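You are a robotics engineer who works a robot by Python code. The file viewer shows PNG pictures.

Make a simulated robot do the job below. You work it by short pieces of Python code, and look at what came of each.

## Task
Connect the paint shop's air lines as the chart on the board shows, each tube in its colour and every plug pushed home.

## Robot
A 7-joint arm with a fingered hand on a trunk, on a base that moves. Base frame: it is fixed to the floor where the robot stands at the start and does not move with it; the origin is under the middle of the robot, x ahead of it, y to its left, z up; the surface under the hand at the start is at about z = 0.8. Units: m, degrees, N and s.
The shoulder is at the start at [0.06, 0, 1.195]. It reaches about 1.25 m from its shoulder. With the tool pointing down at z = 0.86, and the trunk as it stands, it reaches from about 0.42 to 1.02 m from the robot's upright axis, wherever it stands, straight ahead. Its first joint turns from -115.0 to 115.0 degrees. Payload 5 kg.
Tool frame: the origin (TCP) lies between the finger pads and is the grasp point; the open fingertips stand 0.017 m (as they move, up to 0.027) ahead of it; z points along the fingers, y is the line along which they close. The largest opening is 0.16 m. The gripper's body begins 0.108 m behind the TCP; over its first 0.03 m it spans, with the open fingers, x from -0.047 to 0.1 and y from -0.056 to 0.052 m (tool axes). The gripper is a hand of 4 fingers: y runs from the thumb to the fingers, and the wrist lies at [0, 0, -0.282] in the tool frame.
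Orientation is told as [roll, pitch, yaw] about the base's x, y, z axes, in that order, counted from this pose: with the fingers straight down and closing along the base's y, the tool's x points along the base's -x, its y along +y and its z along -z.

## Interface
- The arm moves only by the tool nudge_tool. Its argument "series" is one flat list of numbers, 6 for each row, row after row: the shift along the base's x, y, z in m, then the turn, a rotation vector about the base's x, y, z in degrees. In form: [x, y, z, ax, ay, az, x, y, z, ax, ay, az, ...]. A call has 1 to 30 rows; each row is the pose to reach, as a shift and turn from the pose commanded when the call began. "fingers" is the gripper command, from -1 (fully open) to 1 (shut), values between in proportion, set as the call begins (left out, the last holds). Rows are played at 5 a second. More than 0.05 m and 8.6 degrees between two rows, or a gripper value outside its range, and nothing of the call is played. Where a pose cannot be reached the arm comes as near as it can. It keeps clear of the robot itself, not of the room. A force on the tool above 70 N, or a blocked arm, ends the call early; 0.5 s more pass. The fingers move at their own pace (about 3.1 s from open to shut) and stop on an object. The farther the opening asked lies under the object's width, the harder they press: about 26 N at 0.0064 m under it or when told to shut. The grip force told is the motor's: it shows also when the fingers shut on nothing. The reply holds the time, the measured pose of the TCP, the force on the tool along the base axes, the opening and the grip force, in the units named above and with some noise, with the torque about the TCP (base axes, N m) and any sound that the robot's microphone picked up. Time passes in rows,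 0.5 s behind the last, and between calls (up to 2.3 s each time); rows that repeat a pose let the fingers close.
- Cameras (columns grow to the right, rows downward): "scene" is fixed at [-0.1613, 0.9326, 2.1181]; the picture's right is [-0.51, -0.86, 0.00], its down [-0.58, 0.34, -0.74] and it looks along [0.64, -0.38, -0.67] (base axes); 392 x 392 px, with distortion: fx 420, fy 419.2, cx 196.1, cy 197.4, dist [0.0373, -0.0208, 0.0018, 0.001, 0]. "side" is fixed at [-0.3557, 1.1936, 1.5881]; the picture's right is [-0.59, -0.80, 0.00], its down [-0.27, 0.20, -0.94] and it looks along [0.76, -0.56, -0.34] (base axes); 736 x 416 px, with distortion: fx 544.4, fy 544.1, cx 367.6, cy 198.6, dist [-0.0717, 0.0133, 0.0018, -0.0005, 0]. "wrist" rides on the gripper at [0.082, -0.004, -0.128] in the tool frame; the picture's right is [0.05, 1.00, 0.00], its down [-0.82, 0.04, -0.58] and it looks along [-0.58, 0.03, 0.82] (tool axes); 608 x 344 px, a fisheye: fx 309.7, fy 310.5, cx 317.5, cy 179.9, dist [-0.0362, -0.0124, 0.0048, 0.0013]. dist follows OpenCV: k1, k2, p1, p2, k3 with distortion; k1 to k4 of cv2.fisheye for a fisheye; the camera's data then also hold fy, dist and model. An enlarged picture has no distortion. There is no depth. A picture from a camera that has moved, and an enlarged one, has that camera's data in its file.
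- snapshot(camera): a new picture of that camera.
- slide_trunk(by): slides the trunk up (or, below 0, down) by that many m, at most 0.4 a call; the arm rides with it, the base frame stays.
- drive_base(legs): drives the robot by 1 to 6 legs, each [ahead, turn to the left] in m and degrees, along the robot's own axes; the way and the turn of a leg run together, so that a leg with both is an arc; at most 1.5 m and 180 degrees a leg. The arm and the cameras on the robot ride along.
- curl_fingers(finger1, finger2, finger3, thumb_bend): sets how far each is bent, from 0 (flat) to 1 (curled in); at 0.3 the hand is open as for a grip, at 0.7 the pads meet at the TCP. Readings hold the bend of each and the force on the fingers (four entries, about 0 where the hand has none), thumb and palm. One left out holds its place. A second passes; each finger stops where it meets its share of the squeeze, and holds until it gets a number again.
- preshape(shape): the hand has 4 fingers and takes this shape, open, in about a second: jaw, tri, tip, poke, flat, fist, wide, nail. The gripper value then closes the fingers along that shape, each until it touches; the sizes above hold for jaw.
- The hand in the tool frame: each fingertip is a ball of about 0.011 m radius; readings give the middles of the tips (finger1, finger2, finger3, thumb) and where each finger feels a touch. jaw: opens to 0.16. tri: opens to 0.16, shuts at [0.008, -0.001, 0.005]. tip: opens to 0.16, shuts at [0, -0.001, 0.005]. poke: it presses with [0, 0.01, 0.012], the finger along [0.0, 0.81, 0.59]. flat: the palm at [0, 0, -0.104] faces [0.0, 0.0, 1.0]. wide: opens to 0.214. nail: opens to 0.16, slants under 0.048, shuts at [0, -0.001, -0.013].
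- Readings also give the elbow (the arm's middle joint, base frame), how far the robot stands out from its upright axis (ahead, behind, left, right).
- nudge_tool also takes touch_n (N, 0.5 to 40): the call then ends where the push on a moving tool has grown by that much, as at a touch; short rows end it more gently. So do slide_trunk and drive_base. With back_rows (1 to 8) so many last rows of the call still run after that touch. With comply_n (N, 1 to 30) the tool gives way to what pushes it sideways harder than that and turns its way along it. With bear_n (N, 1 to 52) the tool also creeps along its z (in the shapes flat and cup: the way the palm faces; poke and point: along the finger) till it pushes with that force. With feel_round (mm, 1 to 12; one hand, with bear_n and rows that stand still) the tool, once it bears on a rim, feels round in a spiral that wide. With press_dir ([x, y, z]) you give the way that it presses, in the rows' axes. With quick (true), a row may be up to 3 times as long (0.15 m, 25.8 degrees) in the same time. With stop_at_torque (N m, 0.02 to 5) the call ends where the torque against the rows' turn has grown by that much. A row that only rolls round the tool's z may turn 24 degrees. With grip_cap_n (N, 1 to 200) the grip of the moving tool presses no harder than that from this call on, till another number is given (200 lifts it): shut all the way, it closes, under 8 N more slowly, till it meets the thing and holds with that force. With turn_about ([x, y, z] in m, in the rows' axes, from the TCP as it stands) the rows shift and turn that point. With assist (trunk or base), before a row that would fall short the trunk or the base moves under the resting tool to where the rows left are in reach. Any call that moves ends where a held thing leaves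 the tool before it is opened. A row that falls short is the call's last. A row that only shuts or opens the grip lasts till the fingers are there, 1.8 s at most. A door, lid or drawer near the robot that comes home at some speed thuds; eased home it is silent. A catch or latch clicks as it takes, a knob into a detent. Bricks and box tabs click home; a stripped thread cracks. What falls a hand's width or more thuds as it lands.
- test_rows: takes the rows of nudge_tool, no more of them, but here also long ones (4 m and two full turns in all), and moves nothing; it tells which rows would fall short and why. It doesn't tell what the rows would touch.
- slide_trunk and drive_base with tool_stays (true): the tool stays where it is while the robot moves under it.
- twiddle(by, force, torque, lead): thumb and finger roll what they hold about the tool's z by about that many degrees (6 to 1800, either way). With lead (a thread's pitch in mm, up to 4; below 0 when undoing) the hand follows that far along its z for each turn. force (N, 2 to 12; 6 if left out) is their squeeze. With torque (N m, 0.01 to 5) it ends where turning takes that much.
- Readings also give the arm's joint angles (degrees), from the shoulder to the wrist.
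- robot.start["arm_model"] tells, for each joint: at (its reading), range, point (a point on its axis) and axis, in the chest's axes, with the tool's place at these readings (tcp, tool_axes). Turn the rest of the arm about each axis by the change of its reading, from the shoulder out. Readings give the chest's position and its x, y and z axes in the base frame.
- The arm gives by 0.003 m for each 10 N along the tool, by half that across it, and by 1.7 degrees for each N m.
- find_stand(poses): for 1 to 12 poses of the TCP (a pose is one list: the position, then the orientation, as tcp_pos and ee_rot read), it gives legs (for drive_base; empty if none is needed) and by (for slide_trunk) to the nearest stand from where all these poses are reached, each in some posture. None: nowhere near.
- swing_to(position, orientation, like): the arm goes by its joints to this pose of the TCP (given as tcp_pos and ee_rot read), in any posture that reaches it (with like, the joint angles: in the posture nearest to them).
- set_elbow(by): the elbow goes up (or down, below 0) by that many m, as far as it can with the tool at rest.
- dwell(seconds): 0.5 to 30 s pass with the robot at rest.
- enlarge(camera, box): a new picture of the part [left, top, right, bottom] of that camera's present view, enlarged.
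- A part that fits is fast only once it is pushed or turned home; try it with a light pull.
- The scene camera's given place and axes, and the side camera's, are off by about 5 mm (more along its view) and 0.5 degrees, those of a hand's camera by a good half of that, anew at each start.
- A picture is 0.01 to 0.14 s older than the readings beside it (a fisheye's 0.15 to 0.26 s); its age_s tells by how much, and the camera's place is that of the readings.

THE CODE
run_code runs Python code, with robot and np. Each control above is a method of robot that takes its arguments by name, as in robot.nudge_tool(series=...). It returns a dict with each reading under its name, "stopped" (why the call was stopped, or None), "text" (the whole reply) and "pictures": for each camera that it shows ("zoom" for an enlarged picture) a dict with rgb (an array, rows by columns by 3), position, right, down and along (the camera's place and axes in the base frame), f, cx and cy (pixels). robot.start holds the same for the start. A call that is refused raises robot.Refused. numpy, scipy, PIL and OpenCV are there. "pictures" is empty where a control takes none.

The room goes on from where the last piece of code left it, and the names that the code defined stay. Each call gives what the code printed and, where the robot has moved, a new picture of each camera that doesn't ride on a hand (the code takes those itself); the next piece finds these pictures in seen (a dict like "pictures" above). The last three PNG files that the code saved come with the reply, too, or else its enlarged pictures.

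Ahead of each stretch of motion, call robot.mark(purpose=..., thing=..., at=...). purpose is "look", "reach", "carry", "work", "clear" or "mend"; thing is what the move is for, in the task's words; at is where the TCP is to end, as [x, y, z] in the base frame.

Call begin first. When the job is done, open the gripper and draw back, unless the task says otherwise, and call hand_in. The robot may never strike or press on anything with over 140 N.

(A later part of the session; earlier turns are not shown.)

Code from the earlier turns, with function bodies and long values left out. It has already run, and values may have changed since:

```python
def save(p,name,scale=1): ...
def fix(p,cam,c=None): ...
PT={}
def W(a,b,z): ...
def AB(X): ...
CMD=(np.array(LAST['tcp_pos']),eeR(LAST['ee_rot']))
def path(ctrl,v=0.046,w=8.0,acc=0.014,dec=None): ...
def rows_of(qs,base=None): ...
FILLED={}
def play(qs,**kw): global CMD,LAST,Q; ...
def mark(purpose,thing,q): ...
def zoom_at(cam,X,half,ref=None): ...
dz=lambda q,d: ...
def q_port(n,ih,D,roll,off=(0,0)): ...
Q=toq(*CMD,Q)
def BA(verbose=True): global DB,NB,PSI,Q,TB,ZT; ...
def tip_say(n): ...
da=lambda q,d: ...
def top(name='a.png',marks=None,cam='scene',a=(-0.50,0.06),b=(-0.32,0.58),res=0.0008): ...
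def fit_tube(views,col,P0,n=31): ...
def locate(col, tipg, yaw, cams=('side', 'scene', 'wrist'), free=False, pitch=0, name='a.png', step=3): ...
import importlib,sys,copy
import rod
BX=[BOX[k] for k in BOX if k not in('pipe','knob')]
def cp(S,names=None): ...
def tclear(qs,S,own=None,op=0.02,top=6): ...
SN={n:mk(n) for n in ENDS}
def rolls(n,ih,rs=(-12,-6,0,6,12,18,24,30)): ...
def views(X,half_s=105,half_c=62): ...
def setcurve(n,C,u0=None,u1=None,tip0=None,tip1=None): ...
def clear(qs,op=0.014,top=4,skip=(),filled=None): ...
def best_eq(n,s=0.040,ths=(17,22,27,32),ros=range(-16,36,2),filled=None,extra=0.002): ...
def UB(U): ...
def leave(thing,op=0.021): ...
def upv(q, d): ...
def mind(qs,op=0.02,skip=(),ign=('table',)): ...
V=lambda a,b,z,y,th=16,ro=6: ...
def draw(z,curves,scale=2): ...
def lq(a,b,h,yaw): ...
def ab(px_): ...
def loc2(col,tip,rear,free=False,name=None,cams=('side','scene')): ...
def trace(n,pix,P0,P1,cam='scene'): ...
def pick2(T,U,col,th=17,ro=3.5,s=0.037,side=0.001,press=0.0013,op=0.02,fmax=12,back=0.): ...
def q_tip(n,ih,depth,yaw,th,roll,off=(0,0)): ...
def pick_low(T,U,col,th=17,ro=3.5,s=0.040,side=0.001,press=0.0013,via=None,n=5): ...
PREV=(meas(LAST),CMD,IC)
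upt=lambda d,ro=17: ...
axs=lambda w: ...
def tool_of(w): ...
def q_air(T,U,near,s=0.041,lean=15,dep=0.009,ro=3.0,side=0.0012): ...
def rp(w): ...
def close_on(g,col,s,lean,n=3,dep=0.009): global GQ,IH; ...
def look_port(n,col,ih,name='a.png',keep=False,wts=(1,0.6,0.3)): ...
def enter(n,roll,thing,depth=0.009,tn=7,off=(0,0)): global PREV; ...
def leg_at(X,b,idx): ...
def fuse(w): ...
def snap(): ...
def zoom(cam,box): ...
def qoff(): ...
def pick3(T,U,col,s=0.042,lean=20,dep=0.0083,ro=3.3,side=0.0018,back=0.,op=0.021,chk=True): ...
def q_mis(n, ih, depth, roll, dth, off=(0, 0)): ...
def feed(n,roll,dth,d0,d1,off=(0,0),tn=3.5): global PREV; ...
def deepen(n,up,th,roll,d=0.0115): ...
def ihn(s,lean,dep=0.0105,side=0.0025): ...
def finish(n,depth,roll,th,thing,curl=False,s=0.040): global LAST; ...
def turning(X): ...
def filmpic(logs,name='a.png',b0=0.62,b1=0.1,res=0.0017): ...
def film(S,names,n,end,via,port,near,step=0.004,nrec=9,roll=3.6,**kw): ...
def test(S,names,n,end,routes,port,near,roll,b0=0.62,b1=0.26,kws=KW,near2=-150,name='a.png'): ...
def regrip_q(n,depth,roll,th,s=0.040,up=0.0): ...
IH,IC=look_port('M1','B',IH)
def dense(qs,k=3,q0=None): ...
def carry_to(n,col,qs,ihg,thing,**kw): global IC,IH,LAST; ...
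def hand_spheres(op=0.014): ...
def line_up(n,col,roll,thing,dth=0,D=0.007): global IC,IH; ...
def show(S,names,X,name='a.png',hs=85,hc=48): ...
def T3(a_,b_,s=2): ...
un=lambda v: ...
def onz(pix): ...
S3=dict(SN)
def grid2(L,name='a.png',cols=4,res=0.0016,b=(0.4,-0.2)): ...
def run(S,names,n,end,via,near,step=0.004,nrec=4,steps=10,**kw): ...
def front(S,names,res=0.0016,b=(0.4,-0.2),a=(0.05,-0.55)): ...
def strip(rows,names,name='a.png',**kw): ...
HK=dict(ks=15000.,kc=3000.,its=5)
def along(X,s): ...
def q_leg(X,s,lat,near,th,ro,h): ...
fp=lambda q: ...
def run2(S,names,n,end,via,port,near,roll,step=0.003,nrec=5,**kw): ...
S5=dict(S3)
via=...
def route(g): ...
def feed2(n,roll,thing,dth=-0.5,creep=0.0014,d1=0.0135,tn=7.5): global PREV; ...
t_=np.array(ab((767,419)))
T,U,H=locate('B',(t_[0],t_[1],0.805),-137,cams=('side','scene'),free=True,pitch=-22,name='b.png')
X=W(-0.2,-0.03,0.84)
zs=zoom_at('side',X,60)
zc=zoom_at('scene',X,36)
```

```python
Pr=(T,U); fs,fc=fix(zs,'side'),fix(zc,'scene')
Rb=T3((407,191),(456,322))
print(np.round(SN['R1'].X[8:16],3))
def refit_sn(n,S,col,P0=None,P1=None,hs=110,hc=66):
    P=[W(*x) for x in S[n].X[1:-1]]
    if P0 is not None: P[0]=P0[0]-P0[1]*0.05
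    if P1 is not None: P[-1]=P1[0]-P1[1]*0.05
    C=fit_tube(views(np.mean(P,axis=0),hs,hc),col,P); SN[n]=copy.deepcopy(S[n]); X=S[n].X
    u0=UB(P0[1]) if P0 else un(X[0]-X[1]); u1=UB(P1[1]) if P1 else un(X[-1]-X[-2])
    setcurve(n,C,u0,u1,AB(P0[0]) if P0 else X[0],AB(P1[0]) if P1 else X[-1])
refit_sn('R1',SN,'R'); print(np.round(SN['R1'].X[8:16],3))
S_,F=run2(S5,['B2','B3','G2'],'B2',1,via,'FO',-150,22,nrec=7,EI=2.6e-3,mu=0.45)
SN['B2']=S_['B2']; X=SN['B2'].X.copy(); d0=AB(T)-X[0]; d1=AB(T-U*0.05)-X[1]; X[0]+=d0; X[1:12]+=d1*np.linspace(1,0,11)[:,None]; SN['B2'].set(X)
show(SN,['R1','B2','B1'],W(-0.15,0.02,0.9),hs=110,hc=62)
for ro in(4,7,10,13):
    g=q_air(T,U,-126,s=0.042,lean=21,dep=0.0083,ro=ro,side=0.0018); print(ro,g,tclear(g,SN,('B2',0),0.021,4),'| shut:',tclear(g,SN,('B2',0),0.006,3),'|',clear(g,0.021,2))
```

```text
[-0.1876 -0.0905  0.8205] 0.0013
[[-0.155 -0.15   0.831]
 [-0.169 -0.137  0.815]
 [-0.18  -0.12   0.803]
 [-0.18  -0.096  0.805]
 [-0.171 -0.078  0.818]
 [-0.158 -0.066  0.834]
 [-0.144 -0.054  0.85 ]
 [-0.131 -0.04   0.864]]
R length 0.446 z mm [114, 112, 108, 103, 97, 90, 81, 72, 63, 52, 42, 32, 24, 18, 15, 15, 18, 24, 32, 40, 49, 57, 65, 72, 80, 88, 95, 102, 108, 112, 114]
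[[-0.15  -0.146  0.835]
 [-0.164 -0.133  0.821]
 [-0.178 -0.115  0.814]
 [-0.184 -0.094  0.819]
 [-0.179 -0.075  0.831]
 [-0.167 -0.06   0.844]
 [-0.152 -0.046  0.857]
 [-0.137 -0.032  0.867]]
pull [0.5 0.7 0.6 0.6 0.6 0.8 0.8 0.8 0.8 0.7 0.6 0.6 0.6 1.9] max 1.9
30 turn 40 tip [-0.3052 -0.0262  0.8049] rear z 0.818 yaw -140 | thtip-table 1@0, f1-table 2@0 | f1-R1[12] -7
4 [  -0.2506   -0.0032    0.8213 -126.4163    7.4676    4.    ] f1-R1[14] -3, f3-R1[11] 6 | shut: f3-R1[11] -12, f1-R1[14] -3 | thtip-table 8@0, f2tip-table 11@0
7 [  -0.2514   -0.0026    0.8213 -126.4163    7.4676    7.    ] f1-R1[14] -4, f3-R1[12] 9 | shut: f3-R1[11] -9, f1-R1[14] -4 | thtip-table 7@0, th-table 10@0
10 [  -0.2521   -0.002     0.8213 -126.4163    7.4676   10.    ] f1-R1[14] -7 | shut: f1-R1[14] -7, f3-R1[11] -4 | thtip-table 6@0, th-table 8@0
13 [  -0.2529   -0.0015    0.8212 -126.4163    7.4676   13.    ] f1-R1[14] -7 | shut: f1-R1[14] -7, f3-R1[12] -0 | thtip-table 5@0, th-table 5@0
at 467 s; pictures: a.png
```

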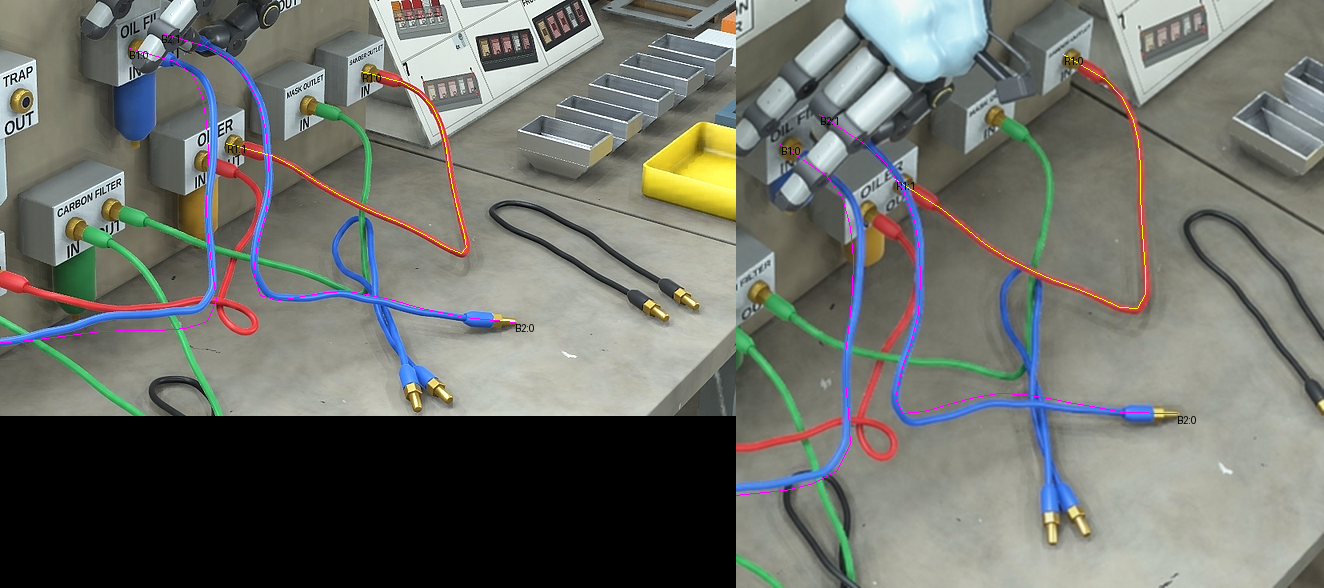

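```python
def reach(qs,thing_left,thing,goal,skip,names,own=None):
    print(len(qs),clear(dense(qs),0.021,4,skip),'|',tclear(dense(qs)[8:],{k:SN[k] for k in names},own,0.021,5)); t=robot.test_rows(series=rows_of(qs[:30]))['text']; print(t[:60] if t.startswith('every') else t[:400])
    if mind(dense(qs),0.021,skip)>0.003 and t.startswith('every'):
        if thing_left: leave(thing_left,0.021)
        mark('reach',thing,goal); r=play(qs); return not r['stopped']
    print('NOT MOVED'); return False
def relocate(col,T,U,cams=('wrist','side')): return locate(col,AB(T),np.degrees(np.arctan2(U@TB,U@NB)),cams=cams,free=True,pitch=np.degrees(np.arcsin(U[2])))
hov=dz(q_air(T,U,-126,s=0.042,lean=21,dep=0.0083,ro=14,side=0.0018),0.028)
qs=path([Q,upv(Q,0.025),Q+[-0.08,-0.02,0.05,-12,-2,-3],V(-0.24,0.02,1.03,-80,9,15),dz(hov,0.07)+[-0.005,0,0,5,0,0],hov],v=0.0485,w=8.4,acc=0.012,dec=0.007)
if reach(qs,'blue plug in the oil filter outlet','other plug of the second blue tube',dz(hov,-0.028),('FO',),('B1','B2','B3','R1','G2','R2')):
    T,U,H=relocate('B',T,U)
best_eq('RI'); rolls('RI',ihn(0.041,10),(0,6,12,18,24,30))
```

```text
21 f2tip-plugFI 9@0, f2-plugFI 10@0, f2tip-tubeFI 14@0, f2-tubeFI 15@0 | f1-R1[15] 3
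every row is in reach
fingertips at the last pose, as now be
t 469.3 stop: None | q [-0.0217  0.0993  1.051 ] [-0.3 13.7 23.9] | F(a,b,z) [ 0.4 -0.   0.3] | op 0.0215 grip 0.0 | J [-11.5, 43.1, 8.2, 84.4, 26.9, 41.0, -104.8]
    mean force: [-0.26, 0.17, 0.57]
    joints allow a turn about the tool's z of: [300.0, -120.0]
[0.0, 0.1, 0.0, 0.1, 0.0, 0.1]
t 474.0 stop: None | q [-0.2528  0.0005  0.8498] [-126.6    7.5   14. ] | F(a,b,z) [ 0.1 -0.2  0.8] | op 0.0211 grip 0.2 | J [-55.6, 52.4, -38.8, 116.4, 44.5, 20.6, 9.4]
    joints allow a turn about the tool's z of: [180.0, -280.0]
B tip [-0.274  -0.0316  0.8028] yaw -126.0 pitch -15.5 score 482
RI th 17 best roll 34 th-portRO 13@0, thtip-portRO 14@0, f3-blkOF 19@0 | ok [24, 26, 28, 30, 32, 34]
RI th 22 best roll 34 th-portRO 14@0, thtip-portRO 15@0, thtip-blkRE 20@0 | ok [22, 24, 26, 28, 30, 32, 34]
RI th 27 best roll 34 th-portRO 15@0, thtip-portRO 16@0, thtip-blkRE 20@0 | ok [20, 22, 24, 26, 28, 30, 32, 34]
RI th 32 best roll 34 th-portRO 15@0, thtip-portRO 16@0, thtip-blkRE 20@0 | ok [18, 20, 22, 24, 26, 28, 30, 32, 34]
RI 0 f3-blkOF -8@0, f1-tubeFO -3@0, f3-portFO -2@0, f3-plugFO 1@0
RI 6 f3-blkOF -8@0, f1-tubeFO 7@0, f3-portFO 9@0, f3-plugFO 12@0
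RI 12 f3-blkOF -7@0, th-portRO 14@0, thtip-portRO 15@0, f1-tubeFO 16@0
RI 18 f3-blkOF -0@0, th-portRO 14@0, thtip-portRO 15@0, thtip-blkRE 23@0
RI 24 f3-blkOF 9@0, th-portRO 14@0, thtip-portRO 15@0, thtip-blkRE 23@0
RI 30 th-portRO 14@0, thtip-portRO 15@0, f3-blkOF 18@0, thtip-blkRE 23@0
at 474 s; pictures: scene, side, a.png
```

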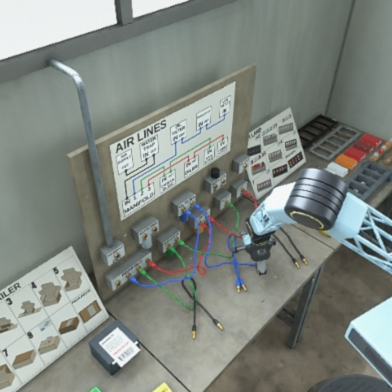

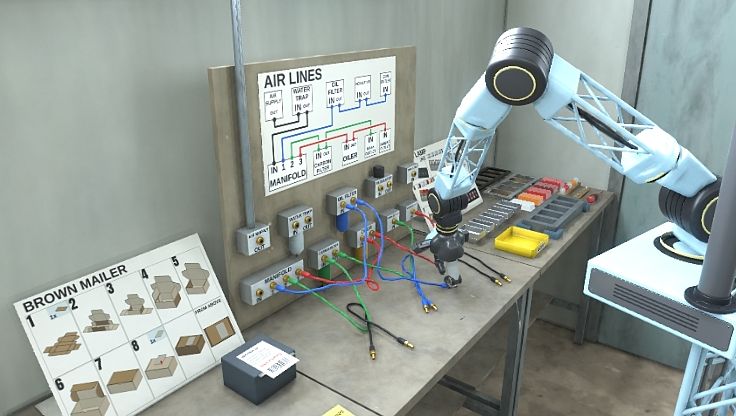

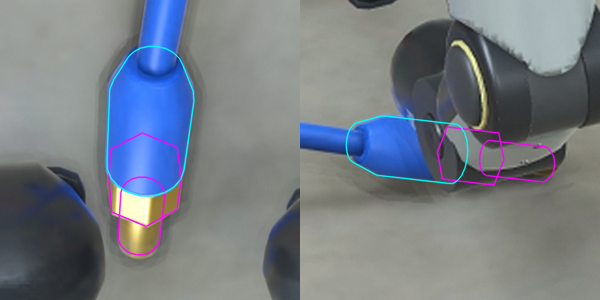

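```python
ihg=ihn(0.041,11); pre=q_port('RI',ihg,0.013,28)
def route(g): return path([g,dz(g,0.035),V(-0.25,-0.02,0.95,-95,9,16),V(-0.2,-0.05,1.06,-35,10,24),da(pre,-0.05),pre],v=0.0492,w=8.4,acc=0.02,dec=0.012)
g=q_air(T,U,-126,s=0.042,lean=21,dep=0.0083,ro=14,side=0.0018); qs=route(g)
print(len(qs),clear(dense(qs[1:],q0=qs[0]),0.006,4)); t=robot.test_rows(series=rows_of(qs))['text']; print(t[:60])
if t.startswith('every'): r=pick3(T+np.array([0,0,-0.0002]),U,'B',s=0.0415,lean=22,dep=0.0083,ro=14)
```

```text
19 th-table 28@0, thtip-table 28@0, f3-blkOF 29@53
every row is in reach
fingertips at the last pose, as now be
grasp [  -0.2546   -0.0005    0.8216 -126.0118    6.5009   14.    ] th-table 5@6, thtip-table 5@6, f2tip-table 15@6, f2-table 27@6
t 475.6 stop: None | q [-0.2526 -0.0015  0.8213] [-126.1    6.4   14.1] | F(a,b,z) [ 0.6  0.7 -0.1] | op 0.0211 grip 0.0 | J [-51.8, 53.3, -33.8, 116.5, 46.5, 16.1, 6.8]
    joints allow a turn about the tool's z of: [190.0, -280.0]
[0.0, 0.1, 0.0, 0.1, 0.1, 0.0]
t 477.3 stop: None | q [-0.2525 -0.0013  0.8218] [-126.3    6.3   14.1] | F(a,b,z) [0.1 0.7 1.6] | op 0.0044 grip 10.5 | J [-51.8, 53.2, -33.8, 116.6, 46.5, 16.1, 6.8]
    mean force: [0.57, 0.25, 0.73]
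    touch: [-, [0.0004, 0.005, -0.0015], -, [-0.0006, -0.0076, -0.0029]]
    joints allow a turn about the tool's z of: [190.0, -280.0]
[0.1, 7.4, 0.1, 0.0, 7.3, 0.1] [0.0, 0.0122, -0.0108] [0.0009, -0.017, -0.0135]
in hand: s 42.8 depth 10.4 side 2.6 | lean 16.8 skew -1.0 | score 334 [ 1.9 -2.6 -1.2  1.   3.2 35.3]
at 478 s; pictures: scene, side, a.png
```

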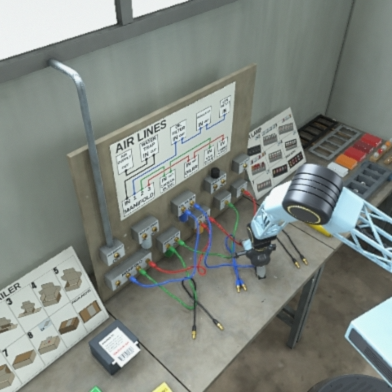

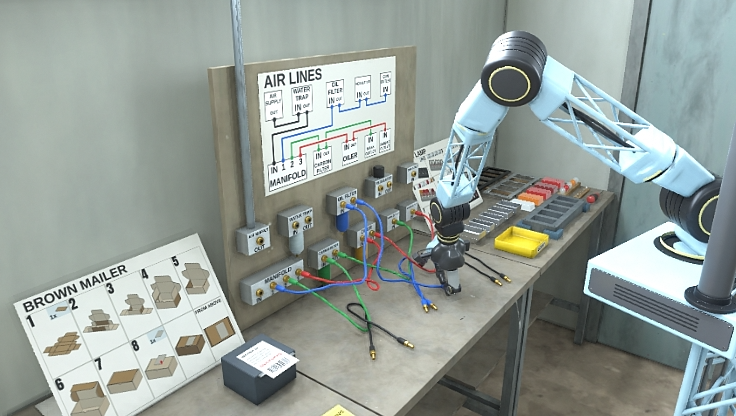

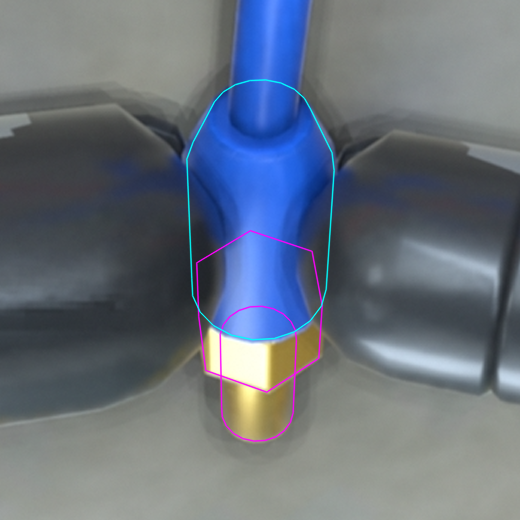

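```python
ihg=ihn(0.041,9); pre=q_port('RI',ihg,0.013,28)
qs=route(Q.copy()); r=carry_to('RI','B',qs,ihg,'second blue tube to the regulator inlet',fingers=1.0)
```

```text
t 482.1 stop: None | q [-0.0517 -0.0392  1.0607] [-0.2  8.9 27.9] | F(a,b,z) [-0.2  0.1 -0.6] | op 0.0023 grip 11.3 | J [2.2, 43.6, 11.6, 83.2, 26.7, 52.3, -113.9]
    touch: [-, [0.0002, 0.0044, -0.002], -, [0.0002, -0.0083, -0.0011]]
    joints allow a turn about the tool's z of: [310.0, -110.0]
[0.0, 11.7, 0.1, 0.0, 12.0, 0.0]
reg ['RI', 'RO', 'GU'] mm [1.2 0.2 1. ] deg [ 0.05  0.1  -0.07] res 0.9
in hand: s 41.7 depth 10.3 side 2.4 | lean 16.7 skew -0.4 | score 446 [-0.7  0.1 -0.2  0.4 -7.7 45.9]
tip from port (a,b,z) mm [-12.3   4.6  -4.4] yaw 3.9 pitch -6.7 | tool seen - cmd mm [1.8 1.8 0.2]
at 482 s; pictures: scene, side, a.png
```

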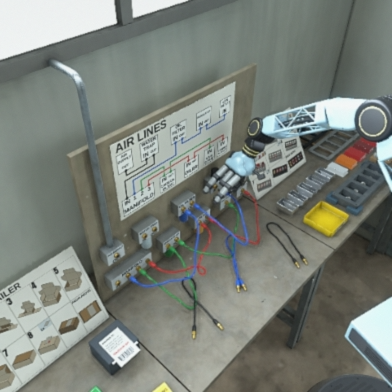

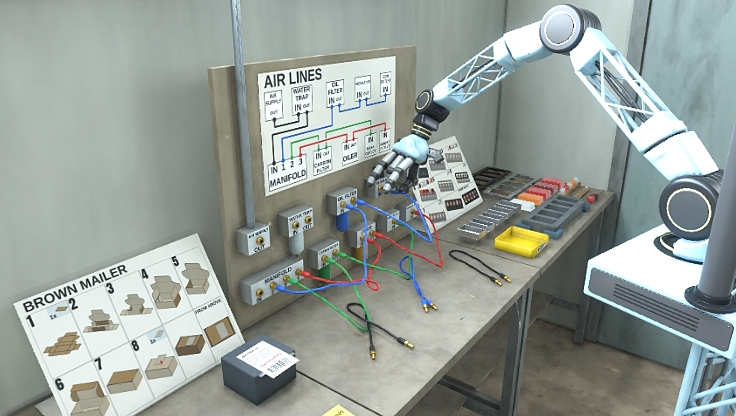

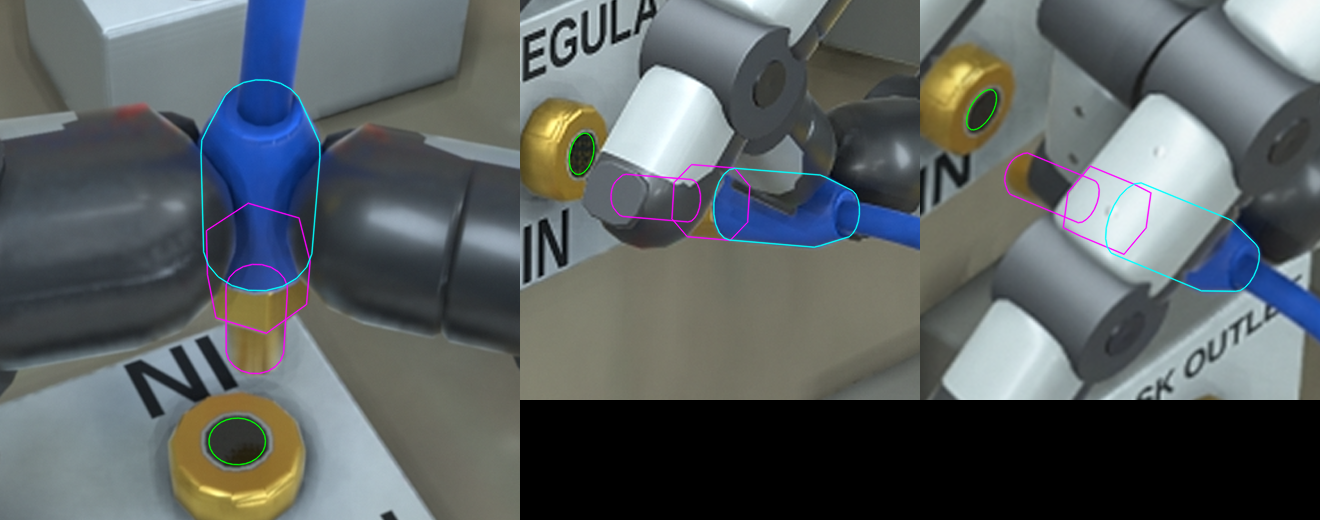

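```python
r=line_up('RI','B',28,'blue plug into the regulator inlet',-1)
```

```text
[-0.0504 -0.0405  1.0602 -0.334  15.5789 28.    ] f3-blkOF 21@1, th-portRO 22@1, thtip-portRO 22@1, thtip-blkRE 30@1
t 483.6 stop: None | q [-0.0512 -0.0406  1.0611] [-0.5 15.4 27.6] | F(a,b,z) [0.5 0.2 0.1] | op 0.0023 grip 11.7 | J [3.6, 41.4, 12.6, 88.5, 31.2, 44.0, -118.2]
    touch: [-, [0.0005, 0.0049, -0.0013], -, [-0.0001, -0.0074, -0.0011]]
    joints allow a turn about the tool's z of: [310.0, -120.0]
[0.1, 11.8, 0.1, 0.1, 11.9, 0.0]
reg ['RI', 'RO', 'GU'] mm [0.3 0.5 1. ] deg [ 0.03  0.1  -0.01] res 1.2
in hand: s 41.7 depth 10.8 side 2.5 | lean 15.0 skew -0.2 | score 415 [ 0.4 -0.1 -0.3 -0.2  1.7 94.2]
tip from port (a,b,z) mm [-7.5 -1.3 -0.2] yaw -0.3 pitch 0.2 | tool seen - cmd mm [ 1.   0.8 -0.3]
at 484 s; pictures: scene, side, a.png
```

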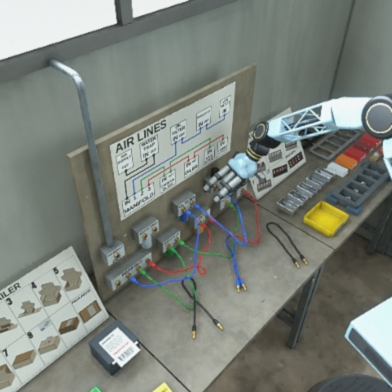

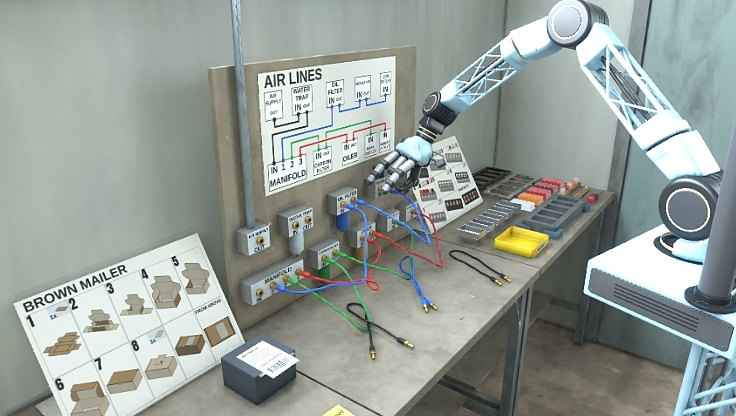

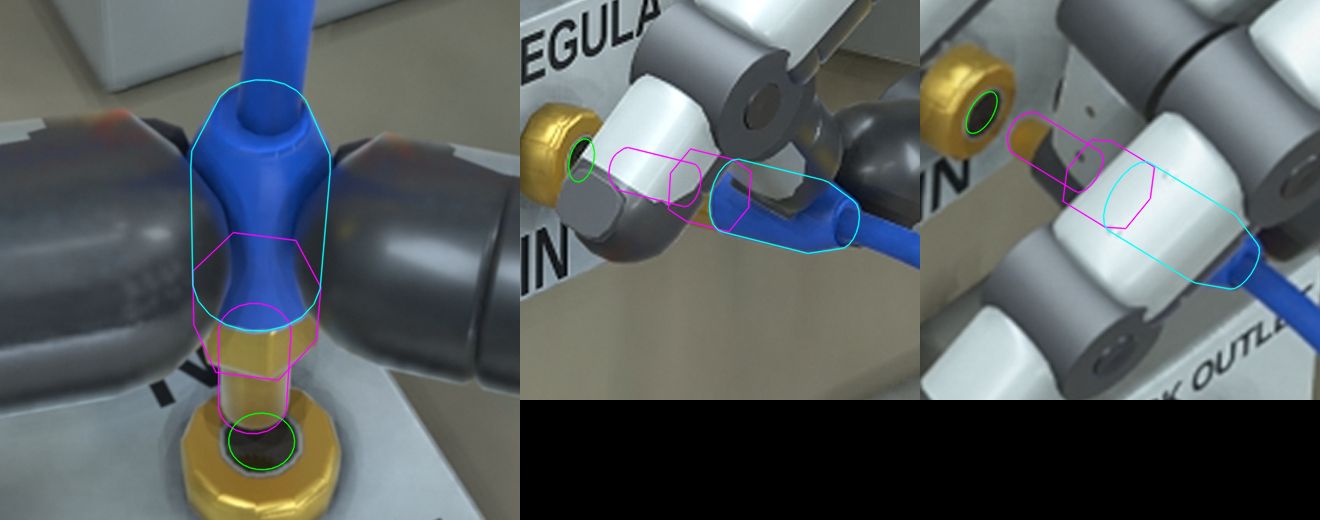

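```python
r=feed2('RI',28,'blue plug into the regulator inlet',dth=-0.5,creep=0.0006)
```

```text
D0 0.0075 11 th-portRO 18@10, f3-blkOF 19@10, thtip-portRO 19@10
t 486.5 stop: stopped in row 11: the force on the tool changed by as much as was asked; the commanded pose now lies on the row's line, as far along as the tool got | q [-0.0311 -0.0402  1.0609] [-0.5 14.5 27.7] | F(a,b,z) [ 1.7 -0.4 -0.1] | op 0.0014 grip 26.0 | J [2.5, 43.5, 12.0, 84.2, 29.7, 46.3, -116.2]
    touch: [-, [0.0, 0.005, -0.0011], -, [-0.0007, -0.0084, -0.0016]]
    joints allow a turn about the tool's z of: [310.0, -110.0]
    stopped in row 11: the force on the tool changed by as much as was asked; the commanded pose now lies on the row's line, as far along as the tool got
[0.0, 21.6, 0.0, 0.0, 22.1, 0.0]
   tip by readings mm [11.6 -0.9  0.3] yaw 0.1 pitch -0.4
at 486 s; pictures: scene, side, b.png
```

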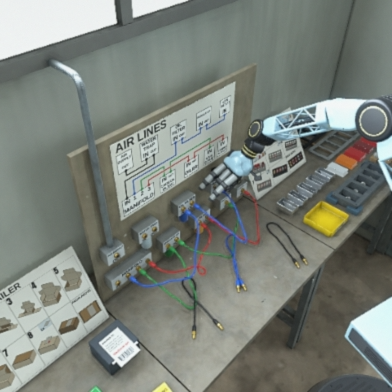

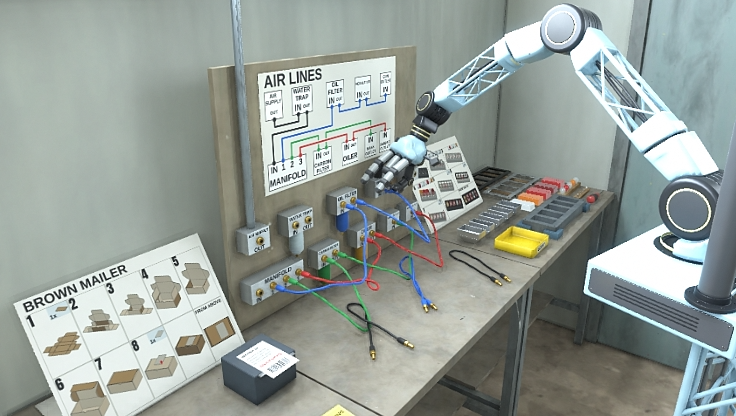

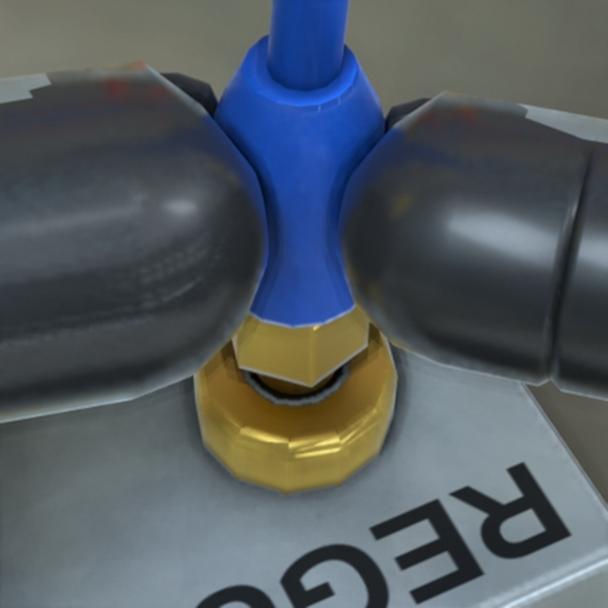

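```python
r=finish('RI',0.0108,30,18,'blue plug in the regulator inlet')
_=top('t0.png')
```

```text
offset [ 1.   0.9 -0.5]
th-portRO 19@0, thtip-portRO 20@0, thtip-blkRE 26@0 | home th-portRO 13@0, thtip-portRO 14@0, f3-blkOF 14@0
t 489.2 stop: None | q [-0.0299 -0.0342  1.0517] [ 0.2 18.1 30. ] | F(a,b,z) [0.5 0.3 0.3] | op 0.0203 grip 0.1 | J [5.2, 43.8, 15.3, 87.1, 33.4, 41.6, -120.3]
    joints allow a turn about the tool's z of: [310.0, -110.0]
t 490.9 stop: None | q [-0.0298 -0.0345  1.0515] [ 0.2 18.1 30.1] | F(a,b,z) [ 0.8 -0.5  0.3] | op 0.0073 grip 26.2 | J [5.2, 43.8, 15.3, 87.1, 33.4, 41.6, -120.3]
    mean force: [0.07, -0.16, -0.13]
    touch: [-, [0.0001, 0.0052, -0.0129], -, [0.0003, -0.0083, -0.014]]
    joints allow a turn about the tool's z of: [310.0, -110.0]
[0.0, 21.4, 0.0, 0.0, 22.0, 0.1] [0.0003, 0.0134, -0.0135] [-0.0001, -0.0183, -0.0151]
t 492.9 stop: None | q [-0.0227 -0.0348  1.0497] [ 0.2 18.1 30.1] | F(a,b,z) [-22.3  -2.3   0. ] | op 0.0081 grip 26.3 | J [4.8, 44.6, 15.1, 85.5, 32.9, 42.1, -119.5]
    touch: [-, [0.0, 0.005, -0.0135], -, [-0.0001, -0.0074, -0.0147]]
    joints allow a turn about the tool's z of: [310.0, -110.0]
    heard: snap
[0.0, 22.6, 0.0, 0.0, 25.4, 0.0]
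t 493.7 stop: None | q [-0.0249 -0.0337  1.0504] [ 0.3 18.3 30. ] | F(a,b,z) [9.8 0.5 0.1] | op 0.007 grip 26.1 | J [5.2, 44.1, 15.5, 86.5, 33.0, 41.5, -120.0]
    touch: [-, [0.0, 0.0054, -0.0129], -, [-0.0003, -0.0076, -0.0144]]
    joints allow a turn about the tool's z of: [310.0, -110.0]
SNAPPED
at 494 s; pictures: scene, side, b.png, t0.png
```

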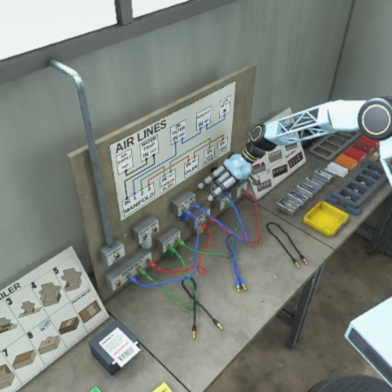

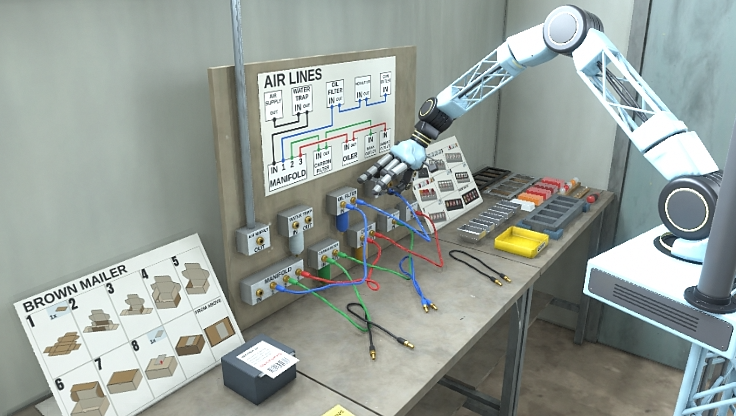

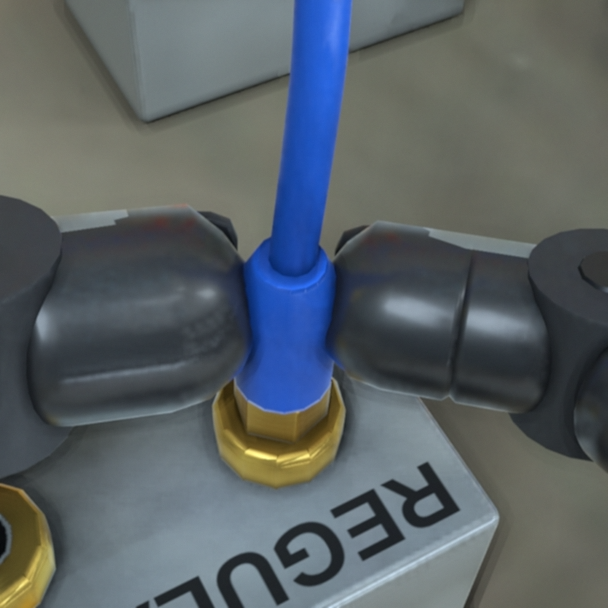

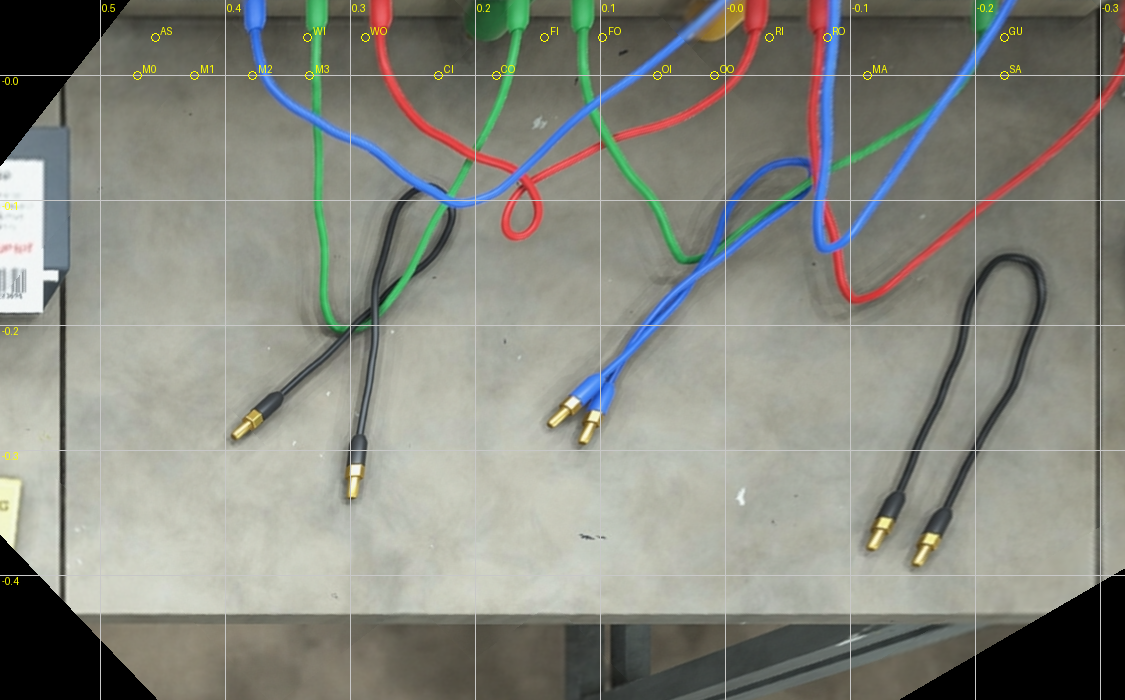

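```python
FILLED['RI']='B'
S_=film({**SN},['B2'],'B2',0,[(-0.25,-0.02,0.95,-95,16),(-0.2,-0.05,1.06,-35,24)],'RI',-126,roll=18)[0]
X=W(-0.15,0.02,0.92); zs=zoom_at('side',X,90); zc=zoom_at('scene',X,52); save(zs,'b.png'); save(zc,'c.png',2)
print(np.round(S_['B2'].X[7:15],3))
refit_sn('B2',S_,'B'); print(np.round(SN['B2'].X[7:15],3))
show(SN,['B2','B3','G2'],W(-0.15,0.02,0.9),hs=110,hc=62)
```

```text
[[-0.153  0.001  0.991]
 [-0.167  0.006  0.972]
 [-0.183  0.011  0.955]
 [-0.202  0.024  0.947]
 [-0.212  0.043  0.957]
 [-0.203  0.056  0.975]
 [-0.186  0.064  0.99 ]
 [-0.167  0.071  1.004]]
B length 0.449 z mm [249, 249, 246, 242, 237, 230, 221, 211, 200, 190, 179, 171, 164, 160, 160, 162, 167, 175, 183, 192, 200, 207, 214, 220, 226, 231, 236, 240, 243, 247, 249]
[[-0.157 -0.002  0.986]
 [-0.175  0.005  0.973]
 [-0.195  0.014  0.963]
 [-0.213  0.029  0.96 ]
 [-0.218  0.049  0.968]
 [-0.205  0.063  0.982]
 [-0.187  0.069  0.996]
 [-0.167  0.075  1.007]]
at 494 s; pictures: b.png, c.png, a.png
```

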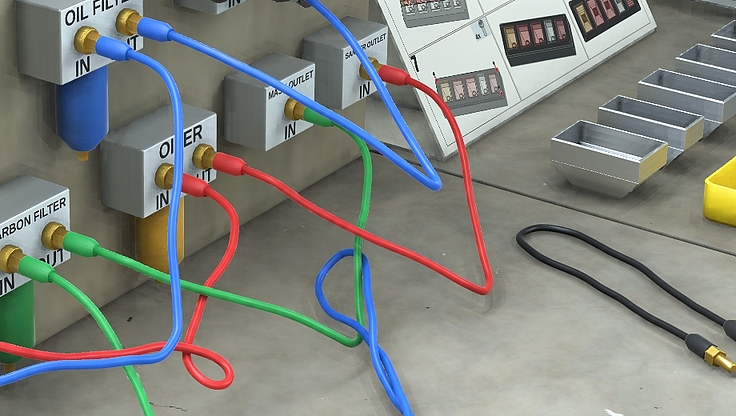

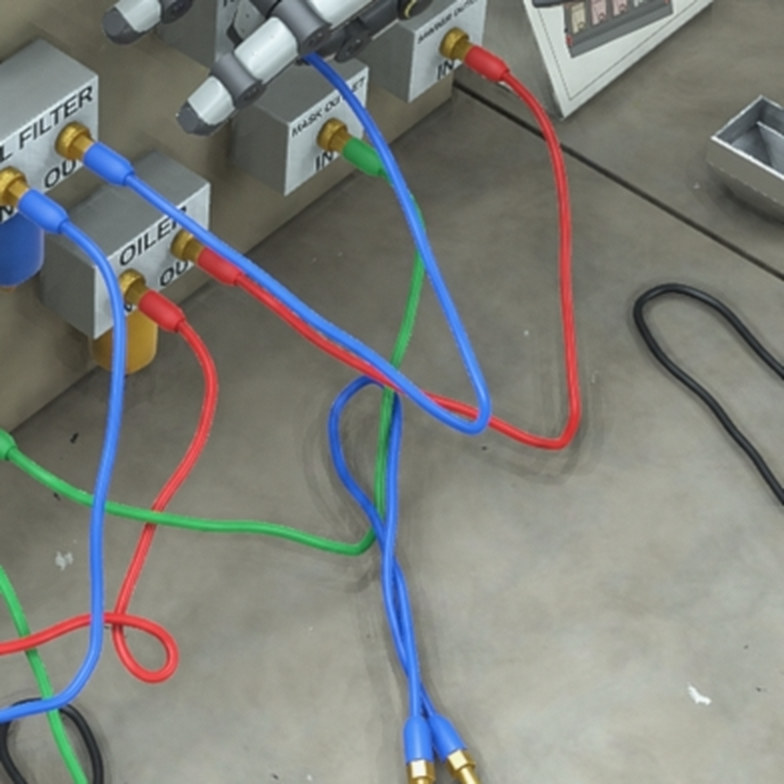

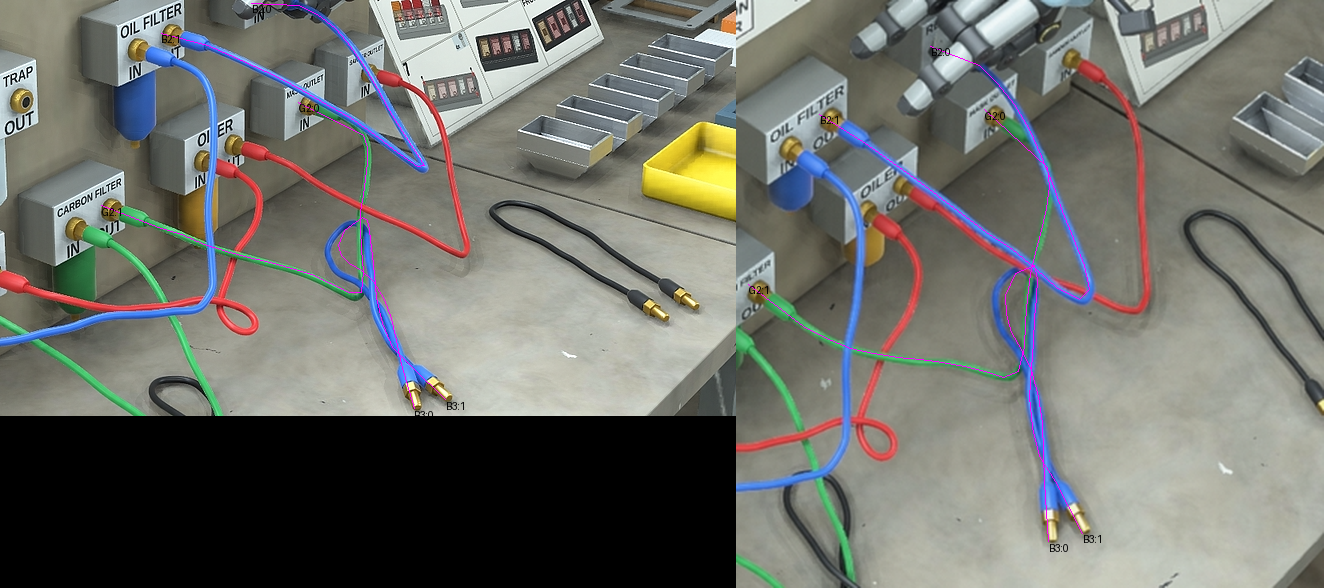

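```python
X=W(-0.26,0.11,0.81); zs=zoom_at('side',X,30); zc=zoom_at('scene',X,20); save(zs,'b.png'); save(zc,'c.png',2)
for k in('B2','R1','B1'): S3[k]=SN[k]
def place(S,names,n,end,via,near,**kw):
    S_,F,nq=run(S,names,n,end,via,near,step=0.002,nrec=3,steps=5,**kw); sub=cp(S_,names); del sub[n].pin[end]; rod.simulate(sub,steps=40,boxes=BX,**kw); S_=dict(S_); S_.update(sub); return S_,F+[S_]
RW=[]; NM=['B3','G2']; OUT={}
for k,v in {'a':[(-0.25,0.10,0.85,135),(-0.285,0.05,0.85,160),(-0.29,0.04,0.815,165)],
            'b':[(-0.26,0.11,0.85,135),(-0.33,0.07,0.85,160),(-0.335,0.06,0.815,165)],
            'c':[(-0.26,0.12,0.85,135),(-0.32,0.11,0.85,150),(-0.325,0.105,0.815,150)]}.items():
    S_,F=place(S3,NM,'B3',0,v,133,**HK); RW+=F; OUT[k]=S_; X=S_['B3'].X; T_=W(*X[-1]); U_=un(W(*X[-1])-W(*X[-2]))
    g=q_air(T_,U_,-220,s=0.042,lean=20,dep=0.0083,ro=4); print(k,X[0],X[-1],g,tclear(g,S_,('B3',1),0.021,5))
strip([RW[:6],RW[6:]],NM+['B2','R1'],res=0.0016,b=(0.3,-0.12))
```

```text
pull [0.3 0.3 0.4 0.4 0.4 0.4 0.4 0.4 0.4 0.4 0.4 0.4 3.3 6.2] max 6.2
a [-0.3206  0.0496  0.8058] [-0.2606  0.1509  0.8058] [  -0.2376    0.1171    0.8184 -235.2915   14.0355    4.    ] wrist-B2[13] -16, body-B2[10] -5
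pull [0.3 0.3 0.4 0.5 0.4 0.5 0.4 0.4 0.4 0.4 0.4 0.4 0.4 6.1] max 6.1
b [-0.3688  0.0666  0.8058] [-0.2773  0.1781  0.8058] [  -0.2644    0.1388    0.8167 -251.2195   16.5054    4.    ] f1-B3[0] -2, wrist-B2[12] 6
pull [0.3 0.3 0.4 0.5 0.5 0.4 0.5 0.4 0.4 0.4 0.4 0.5 3.4 6.2] max 6.2
c [-0.3524  0.1183  0.8058] [-0.2652  0.1964  0.8058] [  -0.2533    0.1568    0.8168 -252.6805   16.296     4.    ]
at 494 s; pictures: b.png, c.png, a.png
```

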